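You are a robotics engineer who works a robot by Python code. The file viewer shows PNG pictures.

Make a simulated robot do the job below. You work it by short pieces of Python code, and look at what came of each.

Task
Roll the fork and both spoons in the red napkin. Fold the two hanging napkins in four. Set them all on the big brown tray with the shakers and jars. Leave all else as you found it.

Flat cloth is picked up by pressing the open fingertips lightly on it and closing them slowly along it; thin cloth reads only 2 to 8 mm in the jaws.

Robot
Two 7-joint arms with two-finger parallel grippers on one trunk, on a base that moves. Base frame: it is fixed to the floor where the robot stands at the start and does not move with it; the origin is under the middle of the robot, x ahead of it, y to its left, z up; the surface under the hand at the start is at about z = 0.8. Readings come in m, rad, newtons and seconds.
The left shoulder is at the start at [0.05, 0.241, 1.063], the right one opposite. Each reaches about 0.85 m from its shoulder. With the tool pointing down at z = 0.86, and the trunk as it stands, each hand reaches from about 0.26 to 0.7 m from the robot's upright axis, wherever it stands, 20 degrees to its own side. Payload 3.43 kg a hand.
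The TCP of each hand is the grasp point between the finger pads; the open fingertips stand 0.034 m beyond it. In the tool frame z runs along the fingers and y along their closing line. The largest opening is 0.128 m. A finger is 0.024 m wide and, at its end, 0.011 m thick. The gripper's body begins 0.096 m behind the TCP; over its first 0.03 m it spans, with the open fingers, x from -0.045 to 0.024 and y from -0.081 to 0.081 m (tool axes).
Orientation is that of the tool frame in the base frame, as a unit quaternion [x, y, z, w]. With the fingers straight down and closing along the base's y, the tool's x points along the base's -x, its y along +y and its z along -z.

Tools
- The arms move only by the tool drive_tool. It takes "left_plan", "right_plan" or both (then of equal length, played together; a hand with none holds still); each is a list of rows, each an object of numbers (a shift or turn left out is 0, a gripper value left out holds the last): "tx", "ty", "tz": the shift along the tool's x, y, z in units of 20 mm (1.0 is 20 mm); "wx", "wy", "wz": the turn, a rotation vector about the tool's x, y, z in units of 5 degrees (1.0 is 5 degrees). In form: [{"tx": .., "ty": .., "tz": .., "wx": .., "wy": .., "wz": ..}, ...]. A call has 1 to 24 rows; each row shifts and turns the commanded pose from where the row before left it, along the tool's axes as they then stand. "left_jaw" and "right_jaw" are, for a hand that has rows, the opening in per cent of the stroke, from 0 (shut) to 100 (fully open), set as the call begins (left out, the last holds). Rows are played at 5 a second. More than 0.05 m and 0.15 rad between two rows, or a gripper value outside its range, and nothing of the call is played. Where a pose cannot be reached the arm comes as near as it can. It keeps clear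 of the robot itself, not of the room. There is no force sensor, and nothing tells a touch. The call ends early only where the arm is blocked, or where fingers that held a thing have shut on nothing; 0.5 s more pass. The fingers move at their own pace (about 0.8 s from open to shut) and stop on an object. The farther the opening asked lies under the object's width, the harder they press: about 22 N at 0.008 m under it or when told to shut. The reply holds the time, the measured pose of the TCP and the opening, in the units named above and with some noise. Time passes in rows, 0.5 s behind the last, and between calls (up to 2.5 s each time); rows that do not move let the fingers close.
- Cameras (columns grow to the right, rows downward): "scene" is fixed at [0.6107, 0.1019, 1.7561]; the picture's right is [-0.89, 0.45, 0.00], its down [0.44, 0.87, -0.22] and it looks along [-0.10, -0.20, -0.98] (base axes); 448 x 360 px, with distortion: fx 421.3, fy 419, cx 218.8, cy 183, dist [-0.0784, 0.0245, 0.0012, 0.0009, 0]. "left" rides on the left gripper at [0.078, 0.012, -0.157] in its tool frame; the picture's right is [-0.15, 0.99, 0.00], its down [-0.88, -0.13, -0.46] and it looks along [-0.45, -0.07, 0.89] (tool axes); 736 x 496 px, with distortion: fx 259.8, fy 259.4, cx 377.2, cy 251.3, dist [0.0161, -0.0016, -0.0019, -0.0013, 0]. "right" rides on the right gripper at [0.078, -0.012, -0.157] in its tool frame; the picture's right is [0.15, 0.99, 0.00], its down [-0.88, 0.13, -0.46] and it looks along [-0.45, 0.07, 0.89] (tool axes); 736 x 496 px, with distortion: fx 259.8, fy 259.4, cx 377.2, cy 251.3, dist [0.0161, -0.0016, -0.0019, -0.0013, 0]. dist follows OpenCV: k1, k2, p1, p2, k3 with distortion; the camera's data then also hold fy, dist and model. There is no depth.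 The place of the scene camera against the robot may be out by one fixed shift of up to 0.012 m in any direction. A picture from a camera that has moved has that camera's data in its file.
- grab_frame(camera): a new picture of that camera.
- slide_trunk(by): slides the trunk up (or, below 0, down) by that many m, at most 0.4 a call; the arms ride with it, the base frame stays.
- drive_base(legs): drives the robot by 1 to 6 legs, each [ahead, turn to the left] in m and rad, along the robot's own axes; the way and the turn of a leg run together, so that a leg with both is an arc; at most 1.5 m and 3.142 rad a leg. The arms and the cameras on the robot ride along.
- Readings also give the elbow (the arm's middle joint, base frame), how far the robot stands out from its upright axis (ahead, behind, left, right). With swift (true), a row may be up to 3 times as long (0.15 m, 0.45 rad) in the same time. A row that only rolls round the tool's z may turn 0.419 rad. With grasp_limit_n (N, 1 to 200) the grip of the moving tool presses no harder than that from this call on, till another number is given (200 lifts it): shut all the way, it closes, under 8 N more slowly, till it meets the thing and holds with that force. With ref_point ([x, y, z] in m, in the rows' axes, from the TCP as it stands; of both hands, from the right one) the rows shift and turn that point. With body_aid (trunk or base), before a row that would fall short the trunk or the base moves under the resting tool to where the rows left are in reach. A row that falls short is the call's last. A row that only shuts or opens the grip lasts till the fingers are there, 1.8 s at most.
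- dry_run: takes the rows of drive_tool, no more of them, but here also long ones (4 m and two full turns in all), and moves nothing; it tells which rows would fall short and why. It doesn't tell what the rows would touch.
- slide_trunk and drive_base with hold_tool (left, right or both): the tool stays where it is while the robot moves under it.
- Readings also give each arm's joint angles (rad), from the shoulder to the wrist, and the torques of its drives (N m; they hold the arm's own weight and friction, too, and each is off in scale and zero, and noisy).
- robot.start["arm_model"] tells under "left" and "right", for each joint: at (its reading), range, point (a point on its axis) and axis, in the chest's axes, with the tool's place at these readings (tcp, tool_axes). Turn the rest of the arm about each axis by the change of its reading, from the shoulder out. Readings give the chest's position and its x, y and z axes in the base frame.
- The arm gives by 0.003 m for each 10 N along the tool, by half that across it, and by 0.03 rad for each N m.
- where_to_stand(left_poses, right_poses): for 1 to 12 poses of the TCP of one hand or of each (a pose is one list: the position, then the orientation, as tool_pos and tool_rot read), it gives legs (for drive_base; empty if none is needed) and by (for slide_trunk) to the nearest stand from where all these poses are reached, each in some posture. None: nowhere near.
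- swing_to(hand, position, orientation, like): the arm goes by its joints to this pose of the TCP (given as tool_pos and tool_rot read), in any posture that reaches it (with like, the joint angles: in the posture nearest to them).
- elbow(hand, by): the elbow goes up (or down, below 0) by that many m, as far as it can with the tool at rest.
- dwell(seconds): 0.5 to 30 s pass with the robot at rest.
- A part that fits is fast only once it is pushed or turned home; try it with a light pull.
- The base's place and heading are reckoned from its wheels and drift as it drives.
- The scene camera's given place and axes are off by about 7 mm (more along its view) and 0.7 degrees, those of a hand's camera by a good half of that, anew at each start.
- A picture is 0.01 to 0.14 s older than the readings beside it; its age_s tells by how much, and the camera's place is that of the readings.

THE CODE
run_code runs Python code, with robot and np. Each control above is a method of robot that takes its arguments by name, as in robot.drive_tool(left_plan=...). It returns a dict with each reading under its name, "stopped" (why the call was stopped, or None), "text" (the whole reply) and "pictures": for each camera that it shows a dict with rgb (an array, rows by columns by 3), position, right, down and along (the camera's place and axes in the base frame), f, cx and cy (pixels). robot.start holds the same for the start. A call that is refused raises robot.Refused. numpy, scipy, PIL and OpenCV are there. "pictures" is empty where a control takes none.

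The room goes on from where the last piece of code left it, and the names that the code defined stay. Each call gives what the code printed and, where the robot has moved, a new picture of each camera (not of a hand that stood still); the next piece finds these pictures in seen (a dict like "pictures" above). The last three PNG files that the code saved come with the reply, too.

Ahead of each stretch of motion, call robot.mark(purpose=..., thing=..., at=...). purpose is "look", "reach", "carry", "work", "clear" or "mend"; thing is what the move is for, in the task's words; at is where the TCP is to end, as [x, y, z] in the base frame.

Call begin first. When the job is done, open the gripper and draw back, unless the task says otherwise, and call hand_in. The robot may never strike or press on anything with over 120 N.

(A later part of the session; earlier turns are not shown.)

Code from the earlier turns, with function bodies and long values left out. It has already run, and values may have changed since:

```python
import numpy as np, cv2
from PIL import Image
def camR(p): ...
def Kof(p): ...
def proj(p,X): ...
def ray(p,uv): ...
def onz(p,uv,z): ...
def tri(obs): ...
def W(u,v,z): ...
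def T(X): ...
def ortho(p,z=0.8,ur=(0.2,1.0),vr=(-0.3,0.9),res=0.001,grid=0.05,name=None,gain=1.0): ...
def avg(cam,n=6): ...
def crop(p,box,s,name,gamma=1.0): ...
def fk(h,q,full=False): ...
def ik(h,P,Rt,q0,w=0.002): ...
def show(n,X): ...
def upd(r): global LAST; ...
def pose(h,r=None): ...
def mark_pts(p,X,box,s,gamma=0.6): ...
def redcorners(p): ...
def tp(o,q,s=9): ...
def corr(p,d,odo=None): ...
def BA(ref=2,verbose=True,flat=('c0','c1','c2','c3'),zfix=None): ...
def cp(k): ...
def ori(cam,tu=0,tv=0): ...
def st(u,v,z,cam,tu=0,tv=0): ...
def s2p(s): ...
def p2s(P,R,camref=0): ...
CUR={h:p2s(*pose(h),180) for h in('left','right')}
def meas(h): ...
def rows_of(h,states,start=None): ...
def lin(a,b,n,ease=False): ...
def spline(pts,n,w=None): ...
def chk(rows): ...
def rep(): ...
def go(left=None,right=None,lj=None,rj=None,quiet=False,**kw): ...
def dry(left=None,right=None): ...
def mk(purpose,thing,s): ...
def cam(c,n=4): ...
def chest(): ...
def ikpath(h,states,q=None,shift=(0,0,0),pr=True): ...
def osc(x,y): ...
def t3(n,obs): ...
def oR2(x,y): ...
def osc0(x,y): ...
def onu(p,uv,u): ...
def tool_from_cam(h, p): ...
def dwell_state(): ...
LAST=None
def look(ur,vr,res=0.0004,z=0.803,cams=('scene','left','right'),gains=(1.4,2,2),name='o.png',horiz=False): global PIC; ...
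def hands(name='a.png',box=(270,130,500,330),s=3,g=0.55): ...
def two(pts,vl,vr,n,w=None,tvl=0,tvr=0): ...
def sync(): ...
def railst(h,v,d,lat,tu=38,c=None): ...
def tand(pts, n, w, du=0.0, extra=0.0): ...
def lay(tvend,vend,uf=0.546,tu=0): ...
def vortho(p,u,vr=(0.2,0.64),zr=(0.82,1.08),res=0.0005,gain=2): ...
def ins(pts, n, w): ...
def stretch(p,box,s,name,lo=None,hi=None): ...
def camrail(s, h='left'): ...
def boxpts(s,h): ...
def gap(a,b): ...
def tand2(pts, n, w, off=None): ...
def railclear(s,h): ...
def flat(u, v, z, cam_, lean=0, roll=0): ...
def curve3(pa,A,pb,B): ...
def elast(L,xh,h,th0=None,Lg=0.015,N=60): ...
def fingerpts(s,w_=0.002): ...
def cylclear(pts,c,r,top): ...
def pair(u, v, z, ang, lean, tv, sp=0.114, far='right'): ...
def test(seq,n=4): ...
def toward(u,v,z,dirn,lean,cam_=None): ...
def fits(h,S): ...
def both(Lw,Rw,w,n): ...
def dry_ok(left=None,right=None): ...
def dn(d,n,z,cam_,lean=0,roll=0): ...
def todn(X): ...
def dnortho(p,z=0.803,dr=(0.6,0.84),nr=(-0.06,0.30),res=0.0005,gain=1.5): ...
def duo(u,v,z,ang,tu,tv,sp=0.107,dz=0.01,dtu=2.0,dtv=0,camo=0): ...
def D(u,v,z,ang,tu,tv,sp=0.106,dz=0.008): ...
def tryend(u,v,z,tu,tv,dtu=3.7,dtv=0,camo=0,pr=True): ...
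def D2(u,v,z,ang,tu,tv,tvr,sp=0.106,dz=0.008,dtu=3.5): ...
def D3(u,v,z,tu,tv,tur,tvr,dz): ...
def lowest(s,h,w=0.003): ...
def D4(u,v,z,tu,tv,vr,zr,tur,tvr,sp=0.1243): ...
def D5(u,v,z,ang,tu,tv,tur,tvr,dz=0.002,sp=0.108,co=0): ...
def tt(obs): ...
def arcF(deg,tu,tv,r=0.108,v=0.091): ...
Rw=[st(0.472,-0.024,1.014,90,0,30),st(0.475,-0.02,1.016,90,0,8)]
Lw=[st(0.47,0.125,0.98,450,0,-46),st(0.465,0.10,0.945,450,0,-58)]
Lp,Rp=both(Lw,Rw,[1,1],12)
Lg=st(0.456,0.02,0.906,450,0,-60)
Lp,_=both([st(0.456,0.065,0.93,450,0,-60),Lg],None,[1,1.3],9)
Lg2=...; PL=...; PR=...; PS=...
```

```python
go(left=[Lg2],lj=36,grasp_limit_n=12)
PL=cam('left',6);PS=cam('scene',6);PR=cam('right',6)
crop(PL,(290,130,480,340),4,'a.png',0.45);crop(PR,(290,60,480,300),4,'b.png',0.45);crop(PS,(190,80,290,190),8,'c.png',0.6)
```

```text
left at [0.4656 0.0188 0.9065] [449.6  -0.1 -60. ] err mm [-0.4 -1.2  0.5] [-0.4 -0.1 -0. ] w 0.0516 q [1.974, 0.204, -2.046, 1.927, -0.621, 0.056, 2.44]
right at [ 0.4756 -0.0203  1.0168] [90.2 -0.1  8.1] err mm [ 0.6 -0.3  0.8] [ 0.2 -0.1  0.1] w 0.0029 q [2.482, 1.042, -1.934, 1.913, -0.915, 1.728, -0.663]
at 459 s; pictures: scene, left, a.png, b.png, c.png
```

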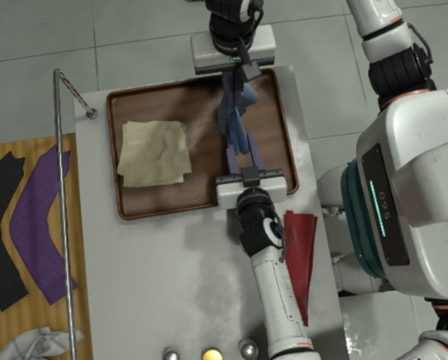

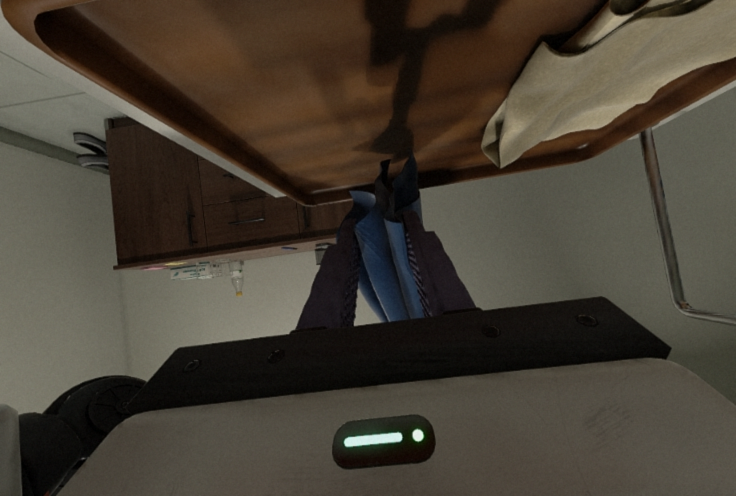

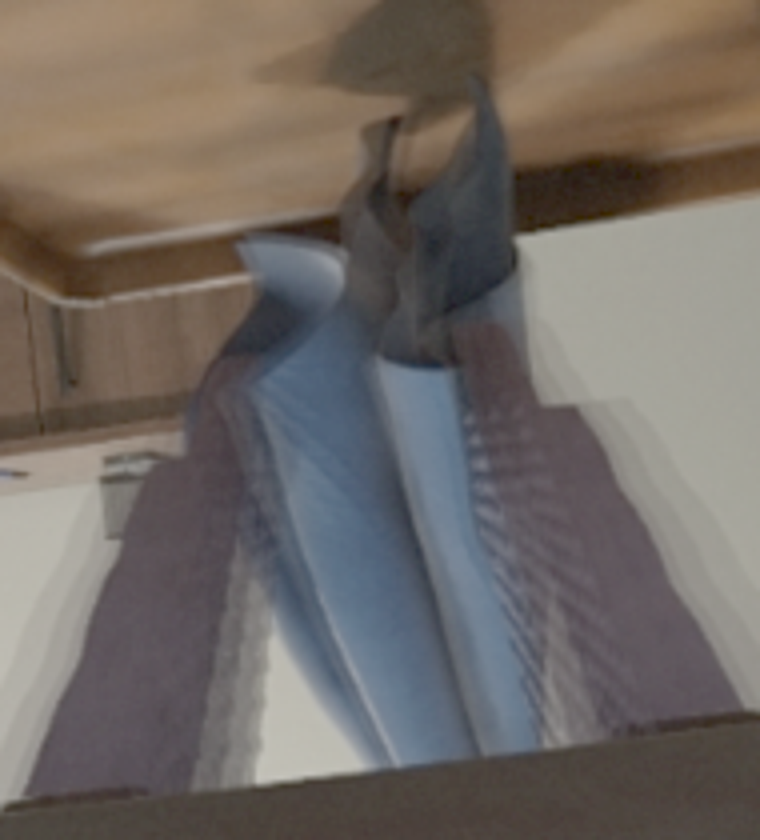

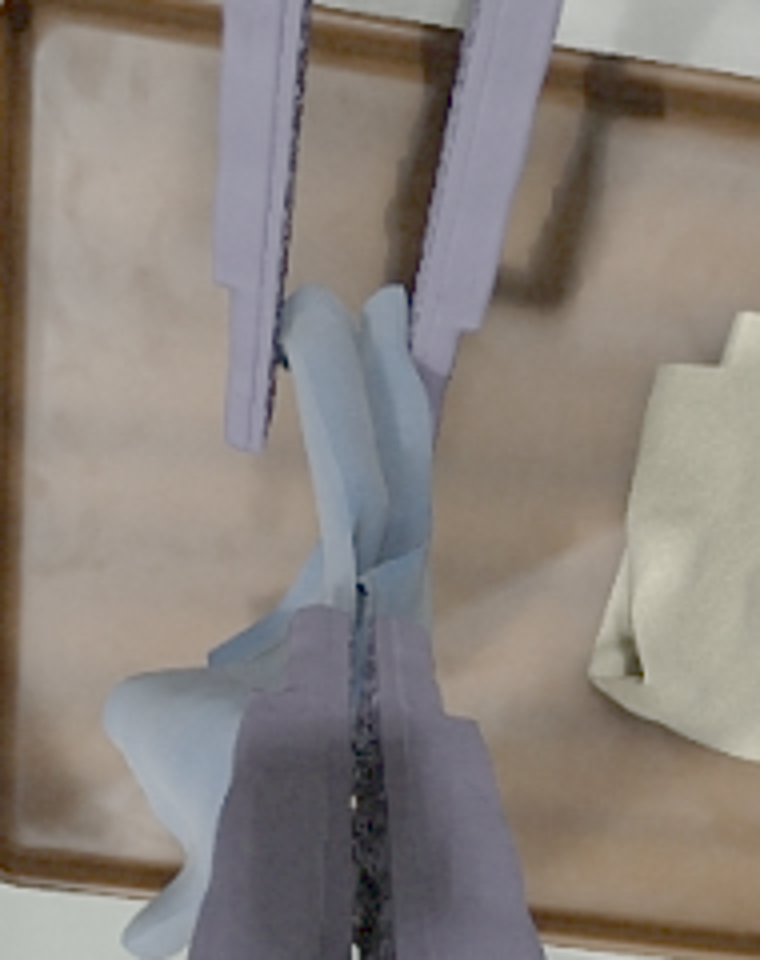

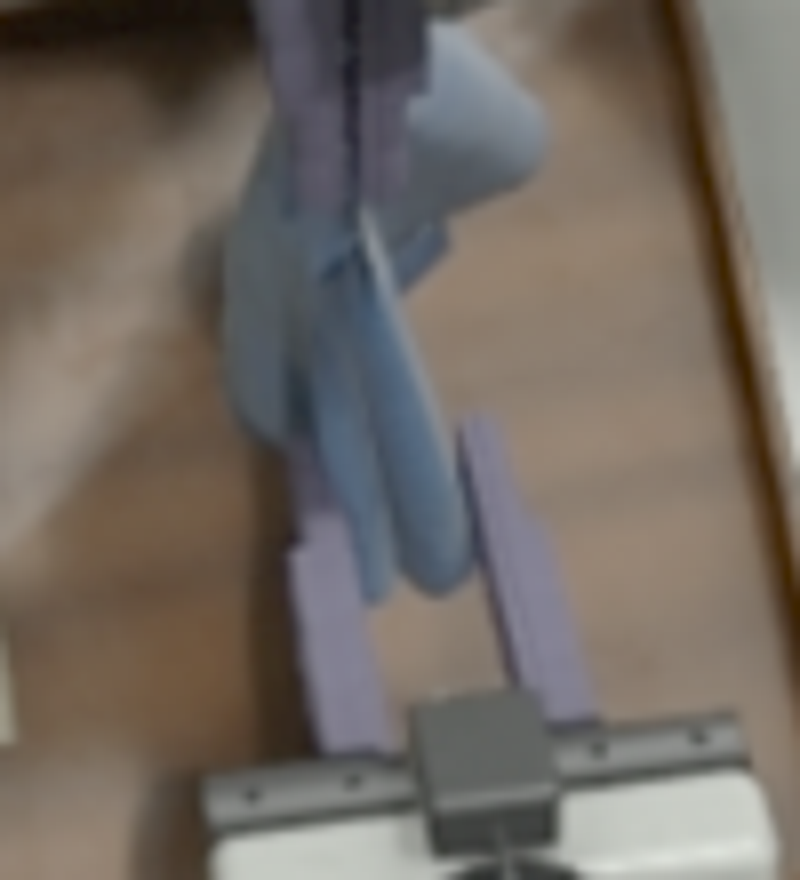

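```python
Lg3=st(0.469,0.025,0.909,450,0,-60)
go(left=[Lg3,Lg3],lj=0,grasp_limit_n=200)
PL=cam('left',6);PS=cam('scene',6);PR=cam('right',6)
crop(PL,(290,130,480,340),4,'a.png',0.45);crop(PR,(290,60,480,300),4,'b.png',0.45);crop(PS,(190,80,290,190),8,'c.png',0.6)
```

```text
left at [0.4684 0.0242 0.9097] [449.6  -0.1 -60. ] err mm [-0.6 -0.8  0.7] [-0.4 -0.1 -0. ] w 0.0139 q [1.972, 0.227, -2.039, 1.93, -0.621, 0.075, 2.433]
right at [ 0.4756 -0.0203  1.0168] [90.2 -0.1  8.1] err mm [ 0.6 -0.3  0.8] [ 0.2 -0.1  0.1] w 0.0029 q [2.482, 1.042, -1.934, 1.913, -0.915, 1.728, -0.663]
at 461 s; pictures: scene, left, a.png, b.png, c.png
```

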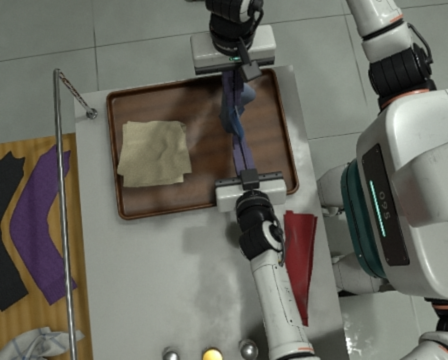

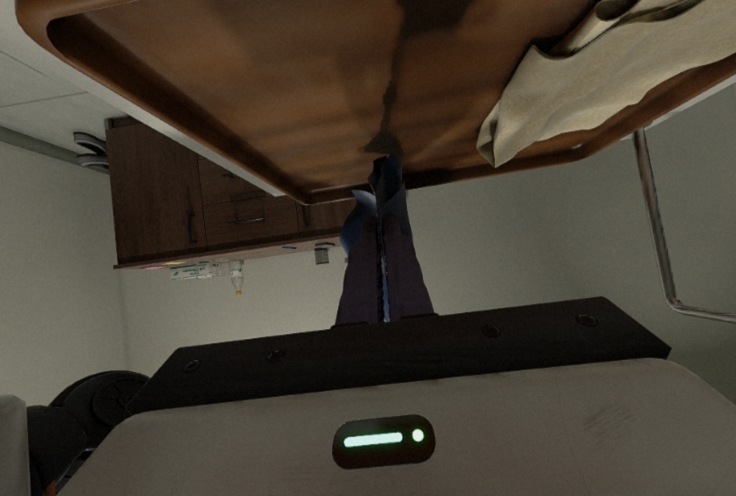

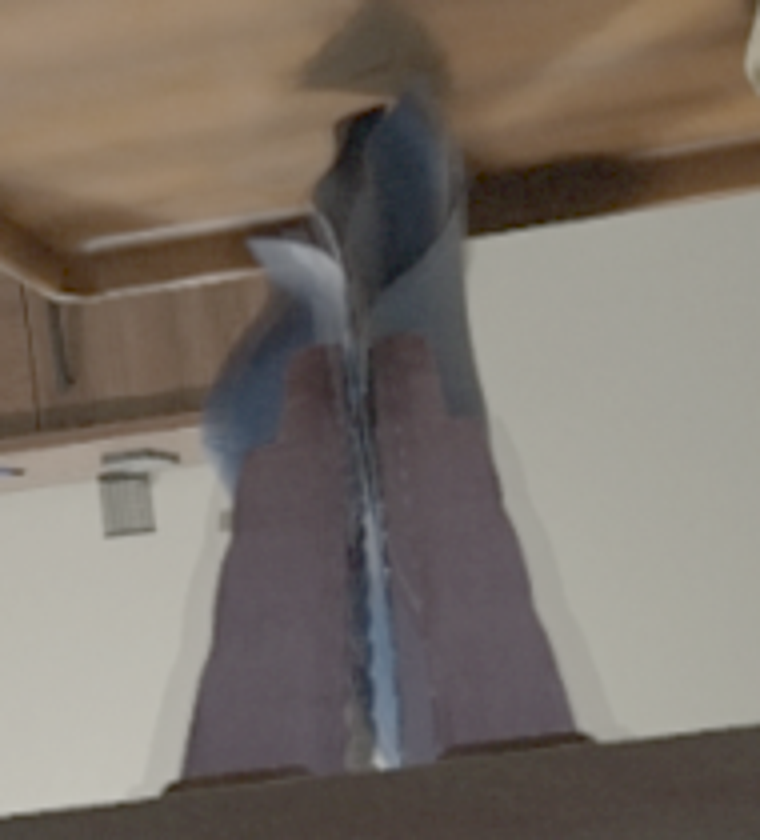

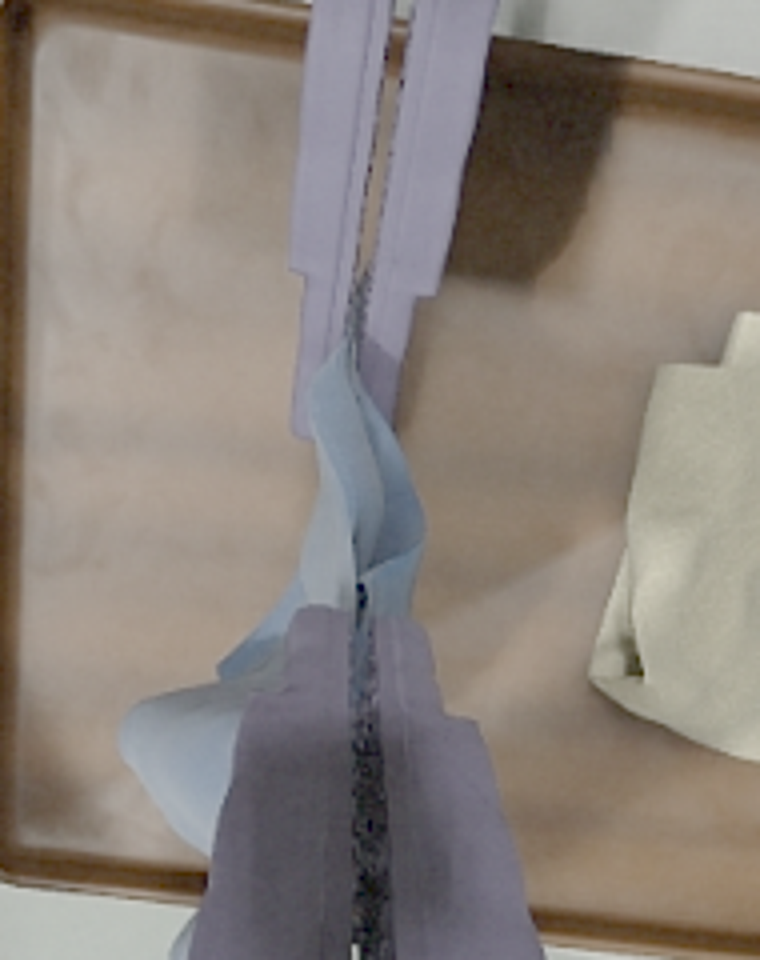

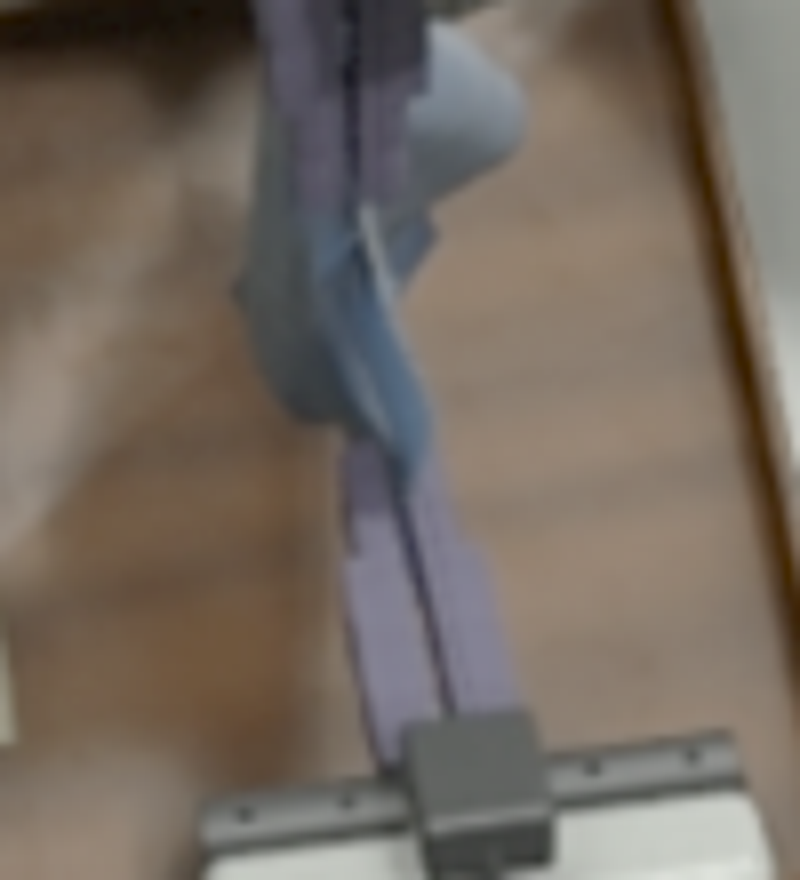

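```python
def rotp(phi,u,vN,zN,dl=0,dr=0,r=0.1155):
    a=np.radians(-67.6+phi)
    return st(u-0.006*(1-phi/60),vN+r*np.cos(a),zN+r*np.sin(a),450,0,-60+phi+dl),st(u,vN,zN,90,0,8+phi+dr)
A=[rotp(20,0.485,-0.032,1.013,-2,-3),rotp(42,0.505,-0.047,1.005,-7,-7),rotp(60,0.53,-0.058,0.995,-14,-12)]
Lp,Rp=both([w[0] for w in A],[w[1] for w in A],[1,1.1,1.1],16)
print(min(gap(a,b) for a,b in zip(Lp,Rp)),max(np.linalg.norm(a[:3]-b[:3]) for a,b in zip(Lp,Rp)),A[-1])
if dry_ok(Lp,Rp):
    mk('work','blue napkin',A[-1][0])
    go(left=Lp,right=Rp)
    PL=cam('left',6);PS=cam('scene',6);PR=cam('right',6)
    crop(PL,(290,130,480,340),4,'a.png',0.45);crop(PR,(290,130,480,340),4,'b.png',0.45);crop(PS,(160,70,270,200),7,'c.png',0.6)
```

```text
0.09848158456060135 0.116037843040757 (array([  0.53      ,   0.05648539,   0.97972439, 450.        ,   0.        , -14.        ]), array([ 0.53 , -0.058,  0.995, 90.   ,  0.   , 56.   ]))
every row is in reach
left at [0.5289 0.0547 0.9797] [449.7  -0.2 -14. ] err mm [-1.1 -1.8 -0. ] [-0.3 -0.2 -0. ] w 0.0036 q [2.26, -0.227, -1.93, 1.084, -0.628, 1.285, 2.672]
right at [ 0.531  -0.058   0.9955] [90.2 -0.1 56.1] err mm [1.  0.  0.5] [ 0.2 -0.1  0.1] w 0.0029 q [2.119, 1.4, -1.946, 1.564, -0.524, 1.518, -1.333]
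at 467 s; pictures: scene, right, left, a.png, b.png, c.png
```

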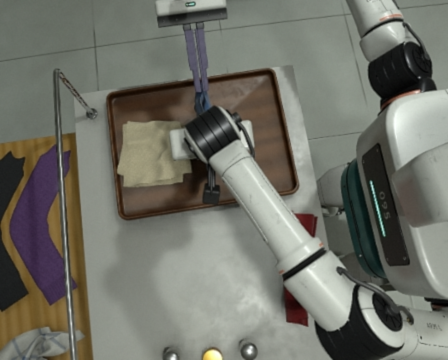

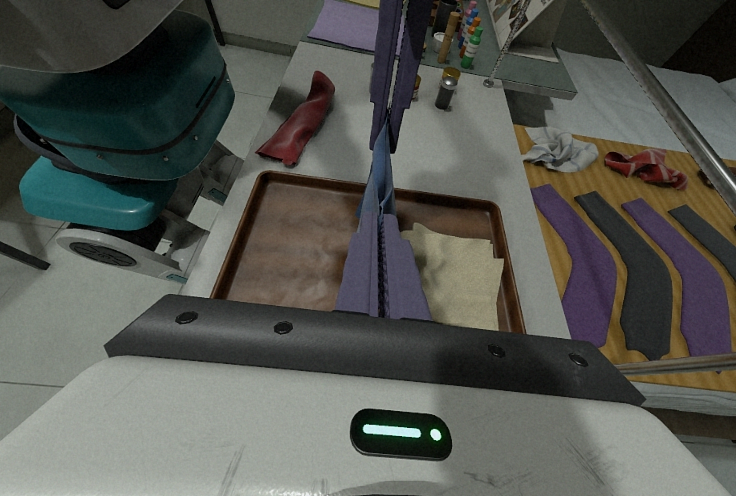

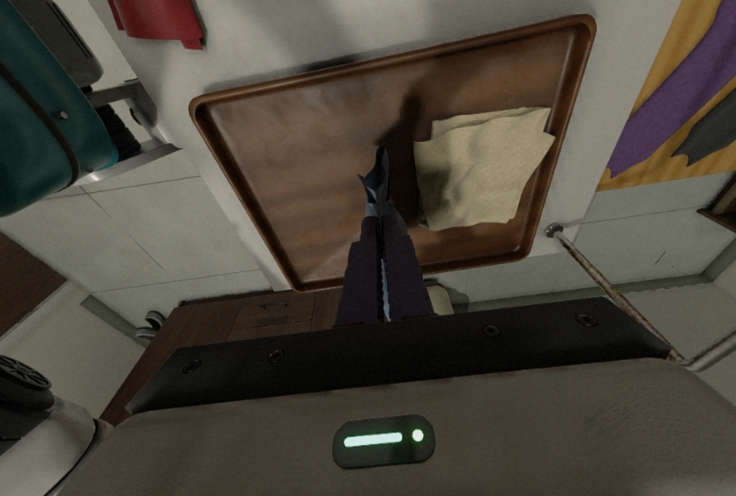

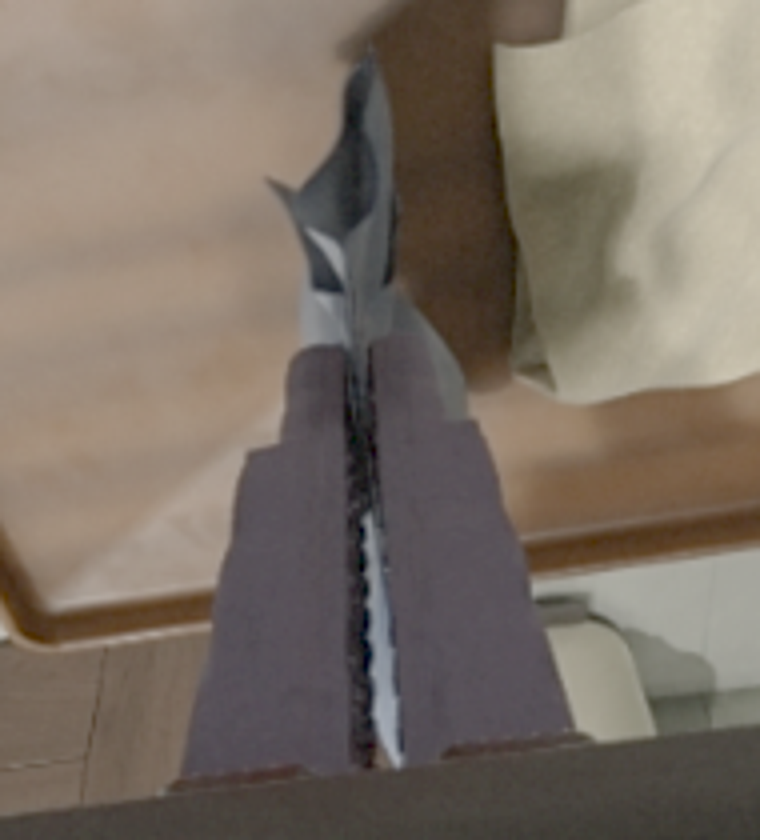

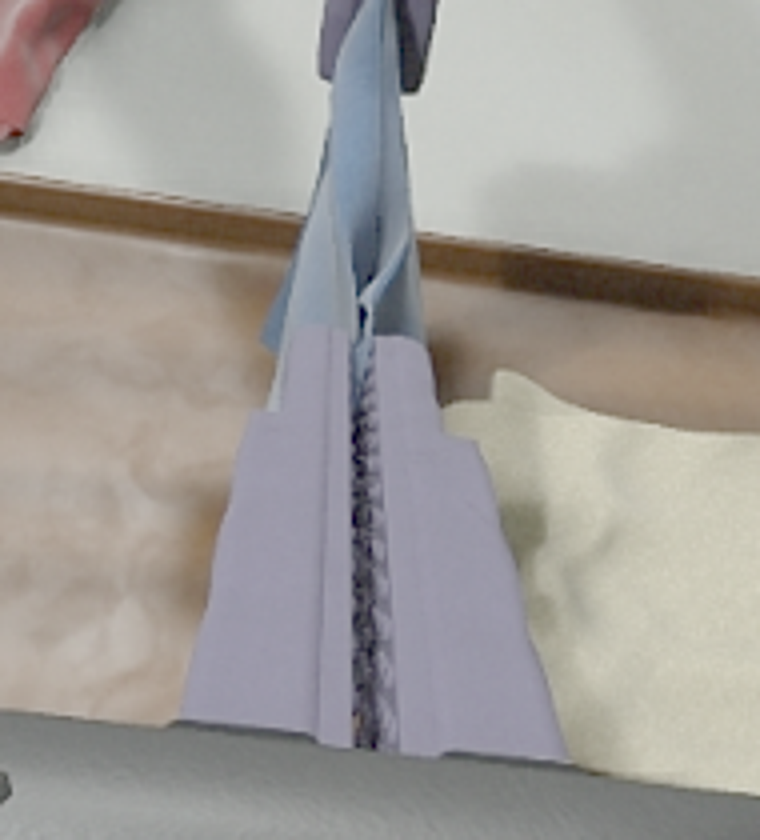

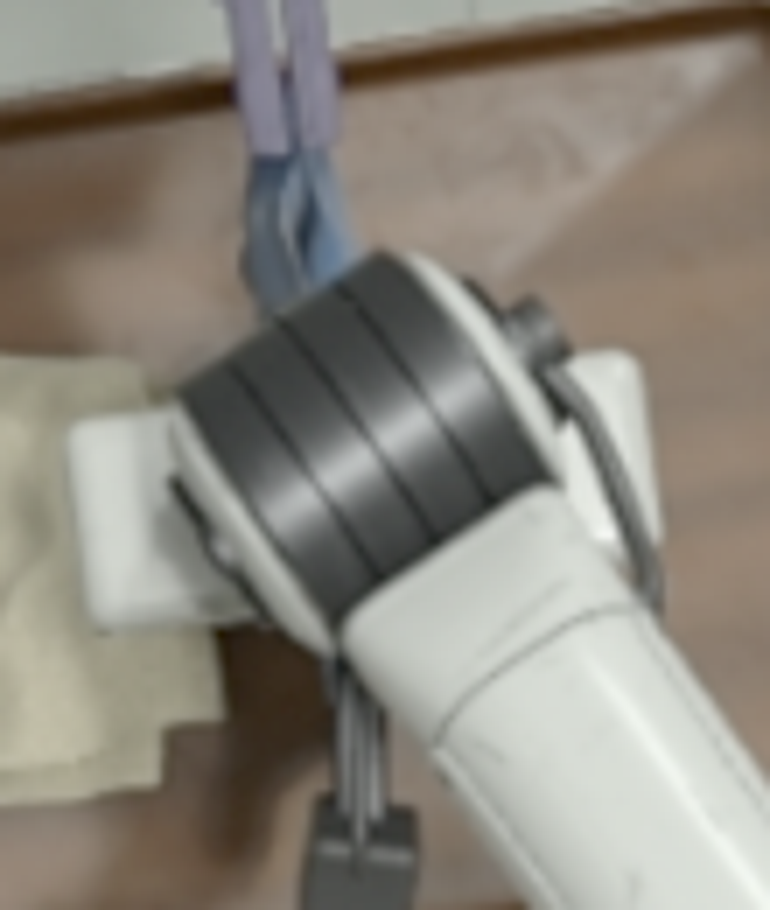

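```python
print(tt([(PL,(356.5,174.5)),(PR,(355.5,216.5))]))
print([T(onz(PL,[(383,143)],z)).round(3) for z in(0.84,0.855,0.87)],[T(onz(PL,[(356.5,174.5)],z)).round(3) for z in(0.84,0.855,0.87)])
print([T(onz(PL,[px],0.82)).round(3) for px in((414,141),(418,222),(430,230))])
def D6(u,z,tul,tvl,camr,tur,tvr,dz=0.015,du=0,vN=-0.058):
    dv=np.sqrt(0.115**2-dz**2-du**2)
    return st(u,vN+dv,z,450,tul,tvl),st(u-du,vN,z+dz,camr,tur,tvr)
B=[D6(0.562,0.975,0,-15,90,0,56),D6(0.58,0.955,0,-17,90,0,56),D6(0.574,0.932,0,-17,92,0,55),D6(0.545,0.917,1,-16,100,1,53),D6(0.505,0.885,8,-15,122,4,47,0.01,0.006),D6(0.473,0.852,15,-15,148,6,39,0.004,0.012),D6(0.455,0.830,20,-15,168,6,32,0.0,0.015)]
Lp,Rp=both([w[0] for w in B],[w[1] for w in B],[0.9,0.8,0.7,0.9,1.5,1.4,1.1],24)
print(len(Lp),min(gap(a,b) for a,b in zip(Lp,Rp)),min(lowest(s,'right')[1] for s in Rp),min(lowest(s,'left')[1] for s in Lp));print(dry_ok(Lp,Rp))
```

```text
(array([0.5069, 0.0495, 0.8606]), [0.0022, 0.0022])
[array([0.539, 0.072, 0.84 ]), array([0.539, 0.077, 0.855]), array([0.539, 0.082, 0.87 ])] [array([0.502, 0.041, 0.84 ]), array([0.504, 0.047, 0.855]), array([0.506, 0.054, 0.87 ])]
[array([0.577, 0.062, 0.82 ]), array([ 0.577, -0.057,  0.82 ]), array([ 0.595, -0.076,  0.82 ])]
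24 0.07756981699307612 0.8231966515869866 0.8228062240468088
left hand would fall short: row 18, 19, 20, 21, 22, 23, 24 (row 18: the arm would meet the robot's body; short by 0.007 m and 0.017 rad; another posture of the arm reaches the last pose; with body_aid the robot looks for a place from which the rows are in reach)
False
at 467 s; pictures: scene
```

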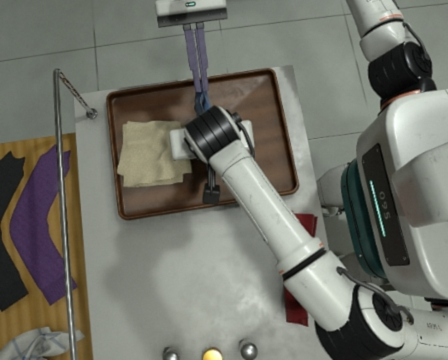

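```python
def mkB(tue,tve):
    f=lambda k:(tue*k,-17+(tve+17)*k)
    return [D6(0.562,0.975,0,-15,90,0,56),D6(0.58,0.955,0,-17,90,0,56),D6(0.575,0.932,0,-17,92,0,55),D6(0.546,0.917,*f(0.1),100,1,53),D6(0.506,0.885,*f(0.45),122,4,47,0.01,0.006),D6(0.474,0.852,*f(0.8),148,6,39,0.004,0.012),D6(0.456,0.832,*f(1),168,6,32,0.0,0.015)]
for tue,tve in((20,-28),(15,-25),(10,-22),(10,-28),(20,-34)):
    B=mkB(tue,tve);Lp,Rp=both([w[0] for w in B],[w[1] for w in B],[0.9,0.8,0.7,0.9,1.5,1.4,1.1],24)
    print(tue,tve,len(Lp));dry_ok(Lp,Rp)
```

```text
20 -28 24
every row is in reach
15 -25 24
every row is in reach
10 -22 24
every row is in reach
10 -28 24
every row is in reach
20 -34 24
every row is in reach
at 467 s; pictures: scene
```

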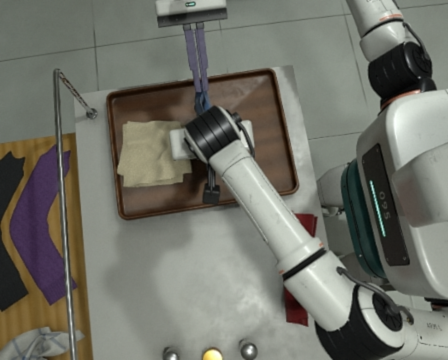

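```python
B=[D6(0.575,0.977,0,-19,90,0,56,0.017),D6(0.613,0.962,0,-22,90,0,56,0.02),D6(0.608,0.941,0,-22,90,0,56,0.022),D6(0.578,0.933,0,-21,92,0,55,0.022),D6(0.548,0.920,1,-20,100,1,53,0.017),D6(0.508,0.886,7,-21,122,4,47,0.01,0.006),D6(0.478,0.855,12,-24,148,6,39,0.004,0.012),D6(0.461,0.836,15,-25,165,6,33,0.0,0.015)]
Lp,Rp=both([w[0] for w in B],[w[1] for w in B],[1.0,0.9,0.7,1,1,1.5,1.3,1.0],28)
print(len(Lp),min(gap(a,b) for a,b in zip(Lp,Rp)))
if dry_ok(Lp,Rp):
    mk('carry','blue napkin',B[-1][0])
    go(left=Lp[:8],right=Rp[:8],quiet=True);go(left=Lp[8:],right=Rp[8:])
    look((0.38,0.62),(-0.12,0.14),res=0.0005,z=0.808,horiz=True,gains=(1.8,2.4,2.8))
    crop(PIC['left'],(330,120,580,340),4,'a.png',0.5);crop(PIC['right'],(300,140,560,340),4,'b.png',0.5)
```

```text
28 0.07759808383358466
every row is in reach
left at [0.4588 0.0521 0.8359] [449.9  14.6 -25. ] err mm [-2.2 -3.9 -0.1] [-0.1 -0.4 -0. ] w 0.0036 q [0.895, -0.185, -1.045, 1.897, -2.442, 1.848, 3.012]
right at [ 0.4481 -0.0541  0.8385] [164.3   6.6  34. ] err mm [2.1 3.9 2.5] [-0.7  0.6  1. ] w 0.0044 q [2.042, 1.737, -2.004, 2.171, -1.121, 1.283, -2.482]
at 474 s; pictures: scene, right, left, o.png, a.png, b.png
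```

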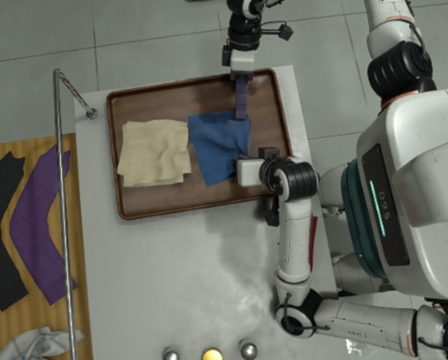

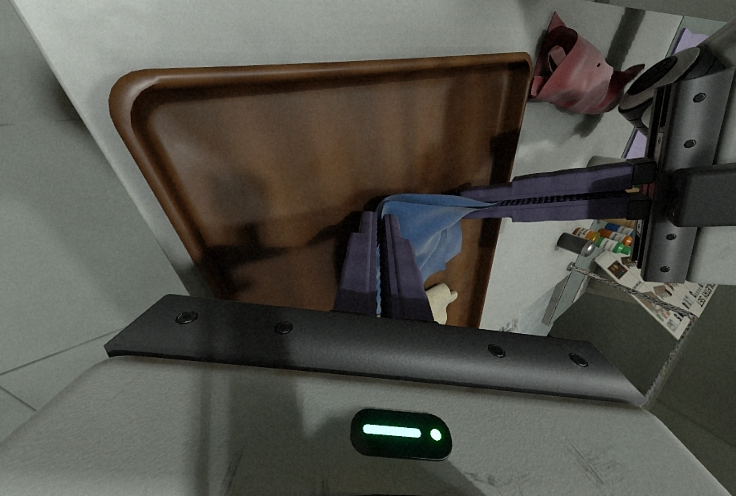

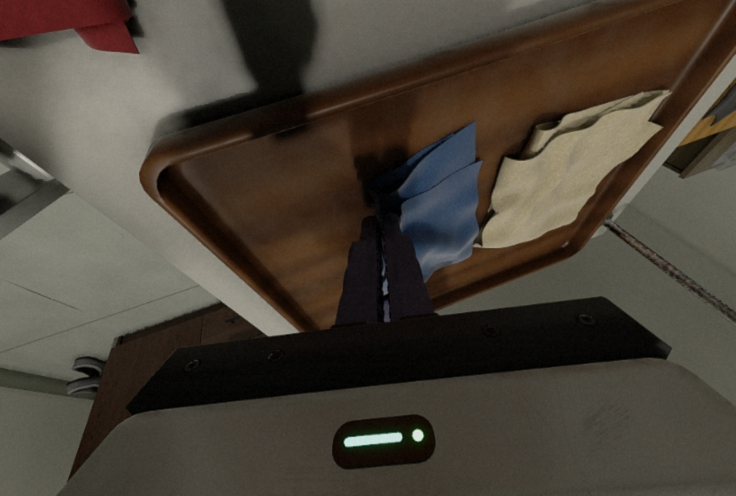

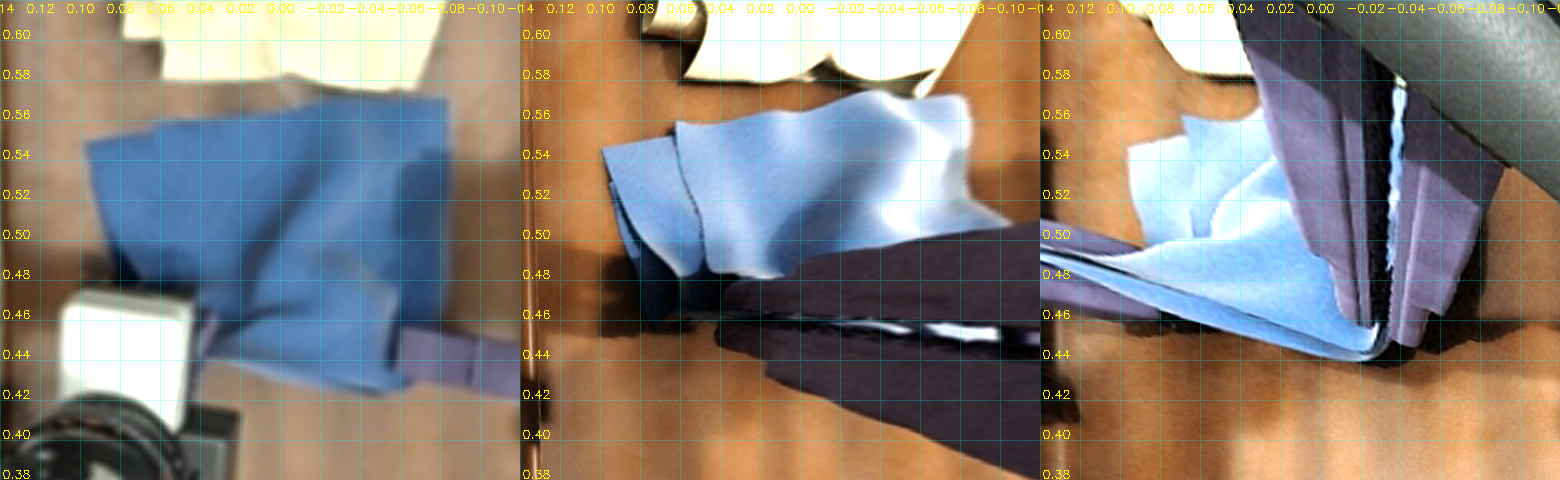

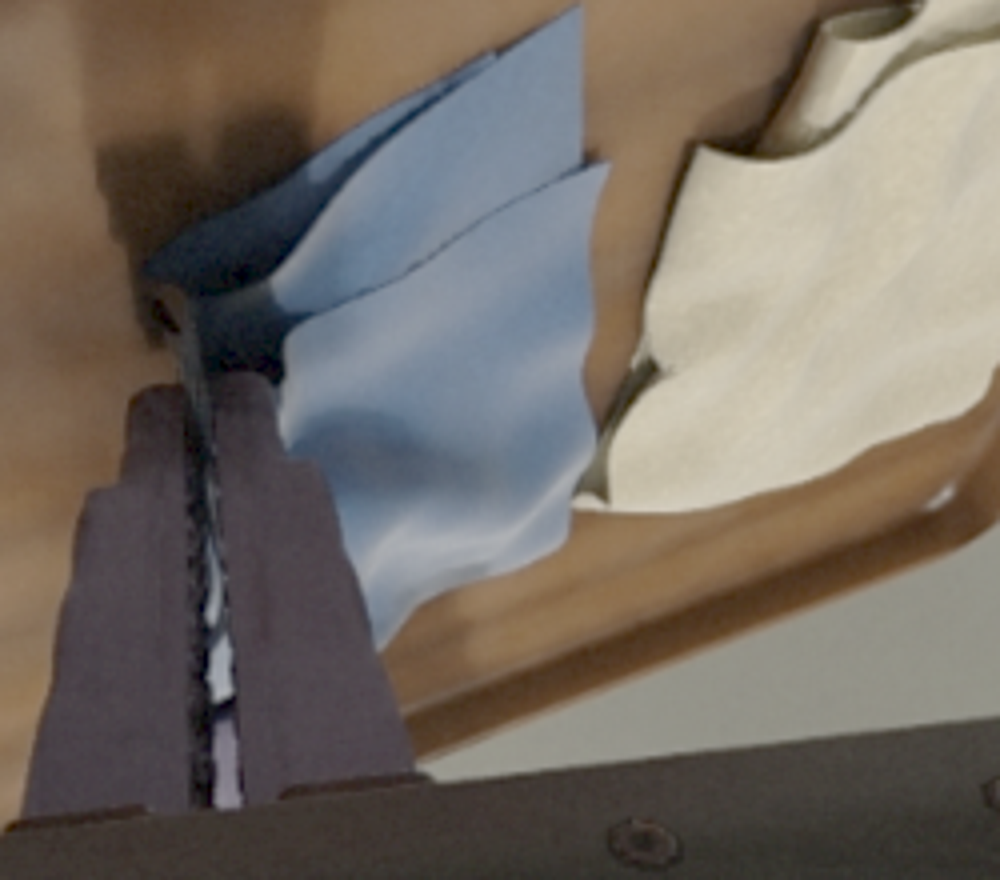

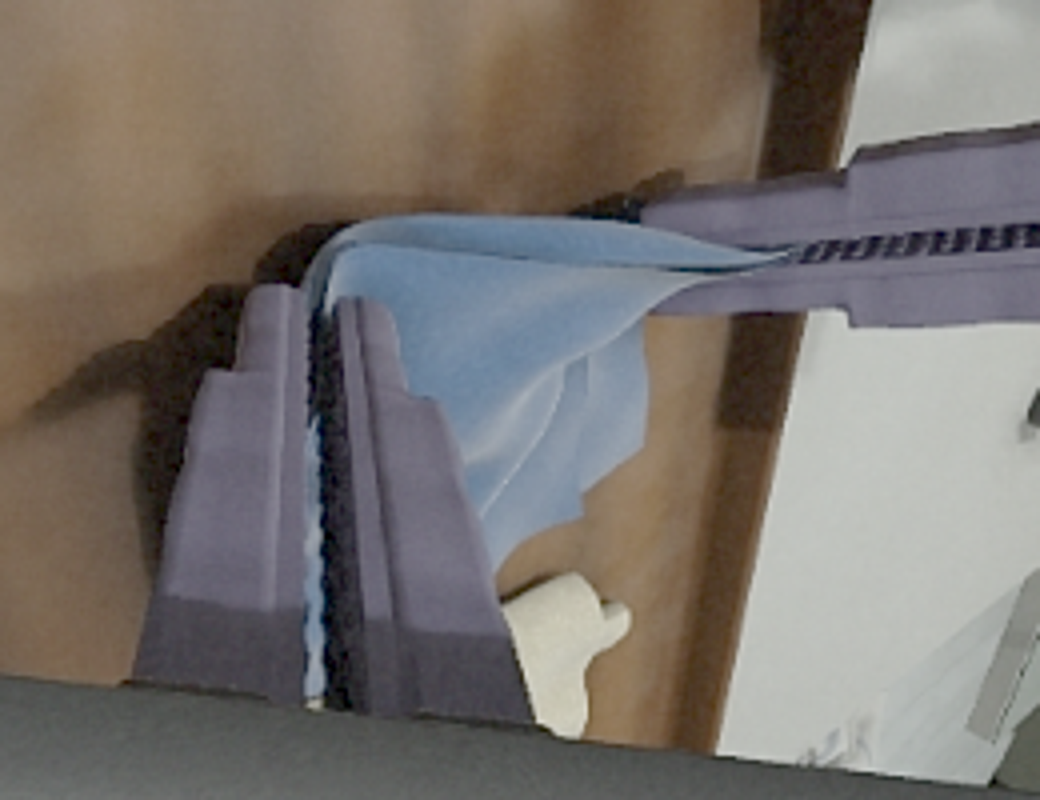

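```python
L0=CUR['left'].copy();L1=L0.copy();L1[1]-=0.007;L1[0]-=0.003;L1[2]-=0.004
E=[st(0.442,0.052,0.842,450,15,-25),st(0.428,0.06,0.872,450,13,-25),st(0.44,0.10,0.925,445,6,-24)]
Ep=spline([L1]+E,10,[1,1,1.3])
if dry_ok([L1]+Ep):
    go(left=[L1,L1])
    mk('clear','blue napkin',E[-1])
    go(left=[L1],lj=20,quiet=True)
    go(left=Ep)
    look((0.38,0.62),(-0.12,0.14),res=0.0005,z=0.808,horiz=True,gains=(1.8,2.4,2.8))
    crop(PIC['left'],(330,140,560,340),4,'a.png',0.5);crop(PIC['right'],(300,140,560,340),4,'b.png',0.5)
```

```text
left hand would fall short: row 5, 6, 7, 8 (row 5: the arm would meet the robot's body; short by 0.009 m and 0.0 rad; another posture of the arm reaches the last pose; with body_aid the robot looks for a place from which the rows are in reach)
at 474 s; pictures: scene
```

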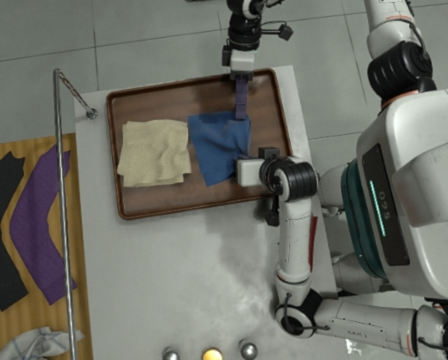

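```python
print(LAST['left_elbow'],T(np.array(LAST['left_elbow'])).round(3))
for E in([st(0.445,0.052,0.842,447,11,-27),st(0.433,0.06,0.872,440,5,-29),st(0.44,0.10,0.925,430,0,-26)],
         [st(0.445,0.054,0.843,445,12,-29),st(0.433,0.066,0.872,435,7,-32),st(0.445,0.11,0.925,425,2,-28)]):
    Ep=spline([L1]+E,10,[1,1,1.3]);dry_ok([L1]+Ep)
```

```text
[0.502, 0.252, 0.883] [0.395 0.4   0.883]
every row is in reach
every row is in reach
at 474 s; pictures: scene
```

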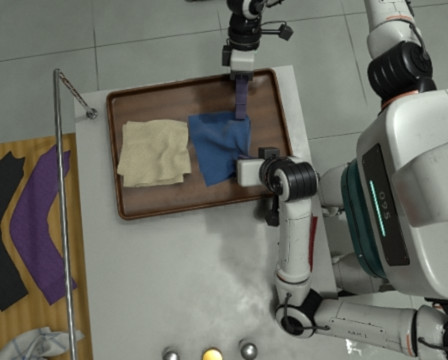

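```python
PR=cam('right',6);crop(PR,(500,0,736,180),5,'c.png',0.6)
L1=L0.copy();L1[1]-=0.007
robot.mark(purpose='mend',thing='left elbow over the red roll',at=[float(x) for x in s2p(L1)[0]])
r=upd(robot.elbow(hand='left',by=0.25));print(r['text'][:300],r['stopped'])
print(T(np.array(LAST['left_elbow'])).round(3));rep()
PR=cam('right',6);crop(PR,(500,0,736,180),5,'b.png',0.6)
```

```text
time_s: 474.7
left_tool_pos: [0.4485, -0.0817, 0.8657]
left_tool_rot: [0.803, 0.541, -0.102, 0.226]
left_width: 0.0036
left_joint angles: [0.895, -0.185, -1.045, 1.897, -2.442, 1.848, 3.012]
left_joint torques: [7.25, -2.97, 7.71, 0.26, -0.91, 0.81, 0.05]
left_elbow: [0.502, 0.252, 0.883]
left hand  None
[0.395 0.4   0.883]
left at [0.4588 0.052  0.8359] [449.9  14.6 -25. ] err mm [-2.2 -4.  -0.1] [-0.1 -0.4 -0. ] w 0.0036 q [0.895, -0.185, -1.045, 1.897, -2.442, 1.848, 3.012]
right at [ 0.4476 -0.054   0.8388] [164.5   6.6  34. ] err mm [1.6 4.  2.8] [-0.5  0.6  1. ] w 0.0044 q [2.042, 1.737, -2.0, 2.173, -1.122, 1.286, -2.482]
at 475 s; pictures: scene, c.png, b.png
```

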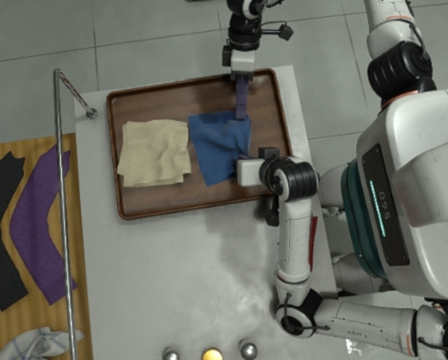

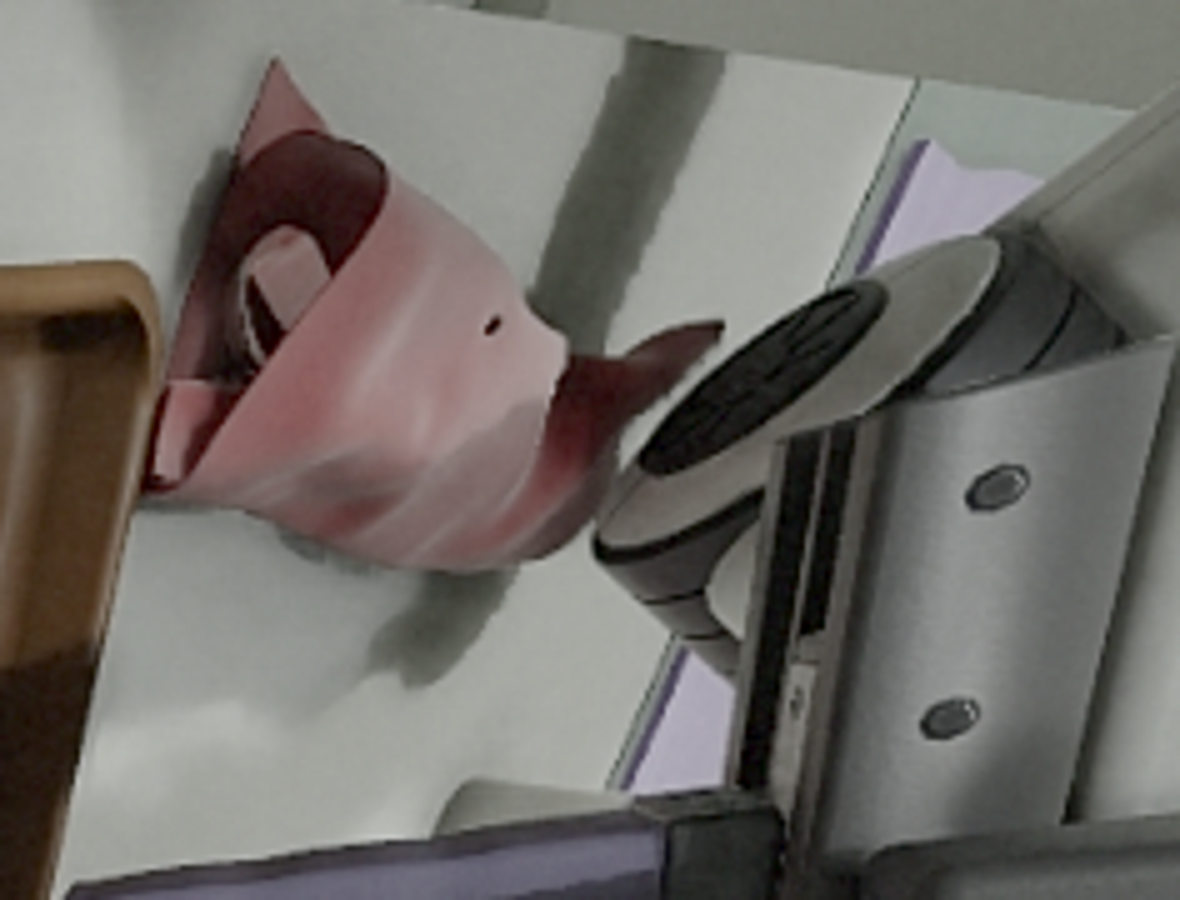

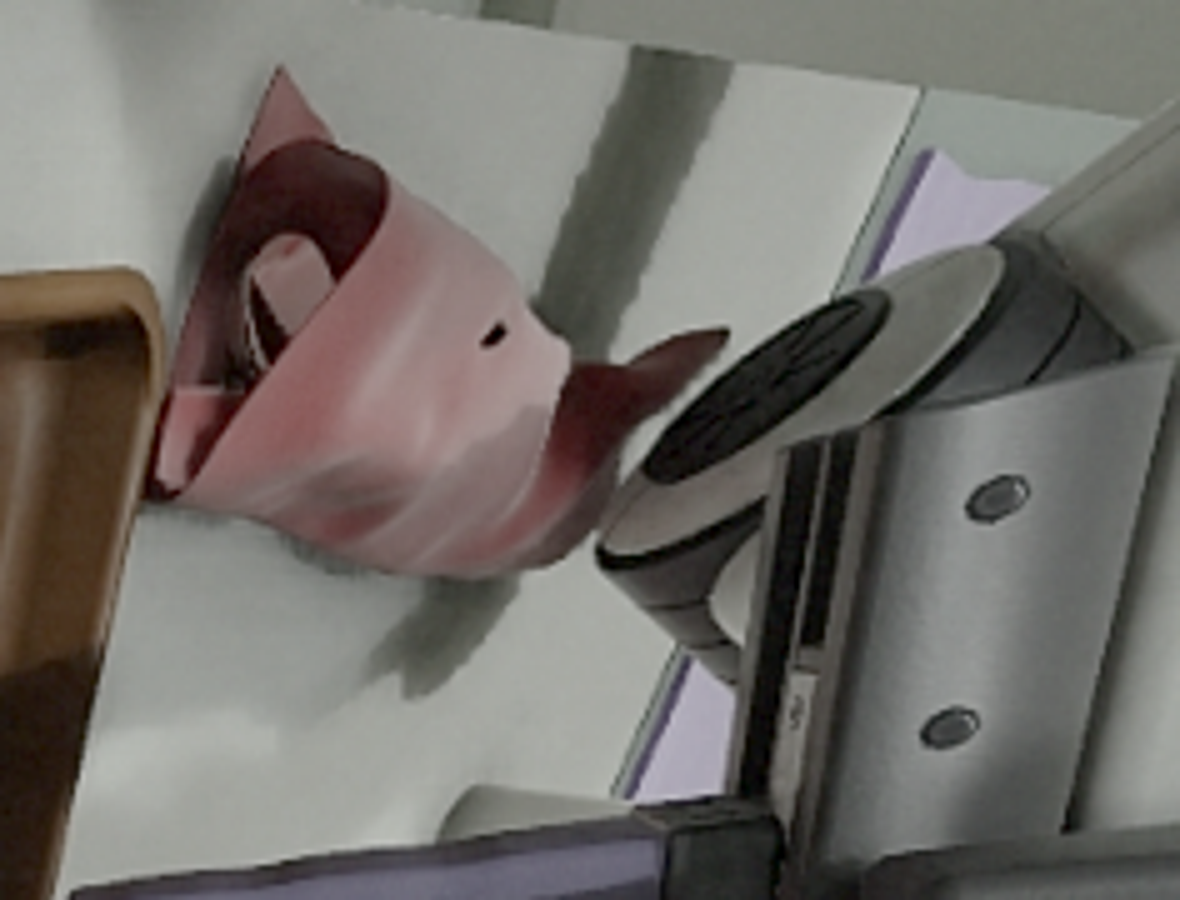

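```python
for c,n in(('scene','s.png'),('left','l.png'),('right','r.png')):
    p=cam(c,4);a=(255*(p['rgb']/255.)**0.7).astype(np.uint8);im=Image.fromarray(a)
    k=2.5 if c=='scene' else 1.6
    im.resize((int(im.width*k),int(im.height*k)),Image.BICUBIC).save(n)
print(robot.start['arm_model']['left'])
```

```text
{'at': [1.95983, 0.73723, -1.74062, 1.37672, -1.3062, 1.71705, -2.50385], 'range': [[-1.15192, 2.96706], [-0.40143, 2.56563], [-2.56563, 2.56563], [0.03491, 2.51327], [-2.86234, 2.86234], [-2.00713, 2.00713], [-3.00197, 3.00197]], 'point': [[0.05, 0.1767, 0.0], [0.05, 0.2411, 0.0], [0.1137, 0.3037, 0.0261], [0.2759, 0.4349, 0.0889], [0.3632, 0.3946, 0.1082], [0.5257, 0.275, 0.1383], [0.5257, 0.2749, 0.0833]], 'axis': [[0.0, -1.0, 0.0], [-0.3793, 0.0, 0.9253], [-0.6851, -0.6722, -0.2808], [0.2687, 0.1251, -0.9551], [-0.7965, 0.5865, -0.1473], [0.5931, 0.8051, -0.0015], [-0.0004, 0.0022, 1.0]], 'slides': [False, False, False, False, False, False, False], 'tcp': [0.5258, 0.2745, -0.0977], 'tool_axes': [[-1.0, -0.0028, -0.0004], [-0.0028, 1.0, -0.0022], [0.0004, -0.0022, -1.0]]}
at 475 s; pictures: s.png, l.png, r.png
```

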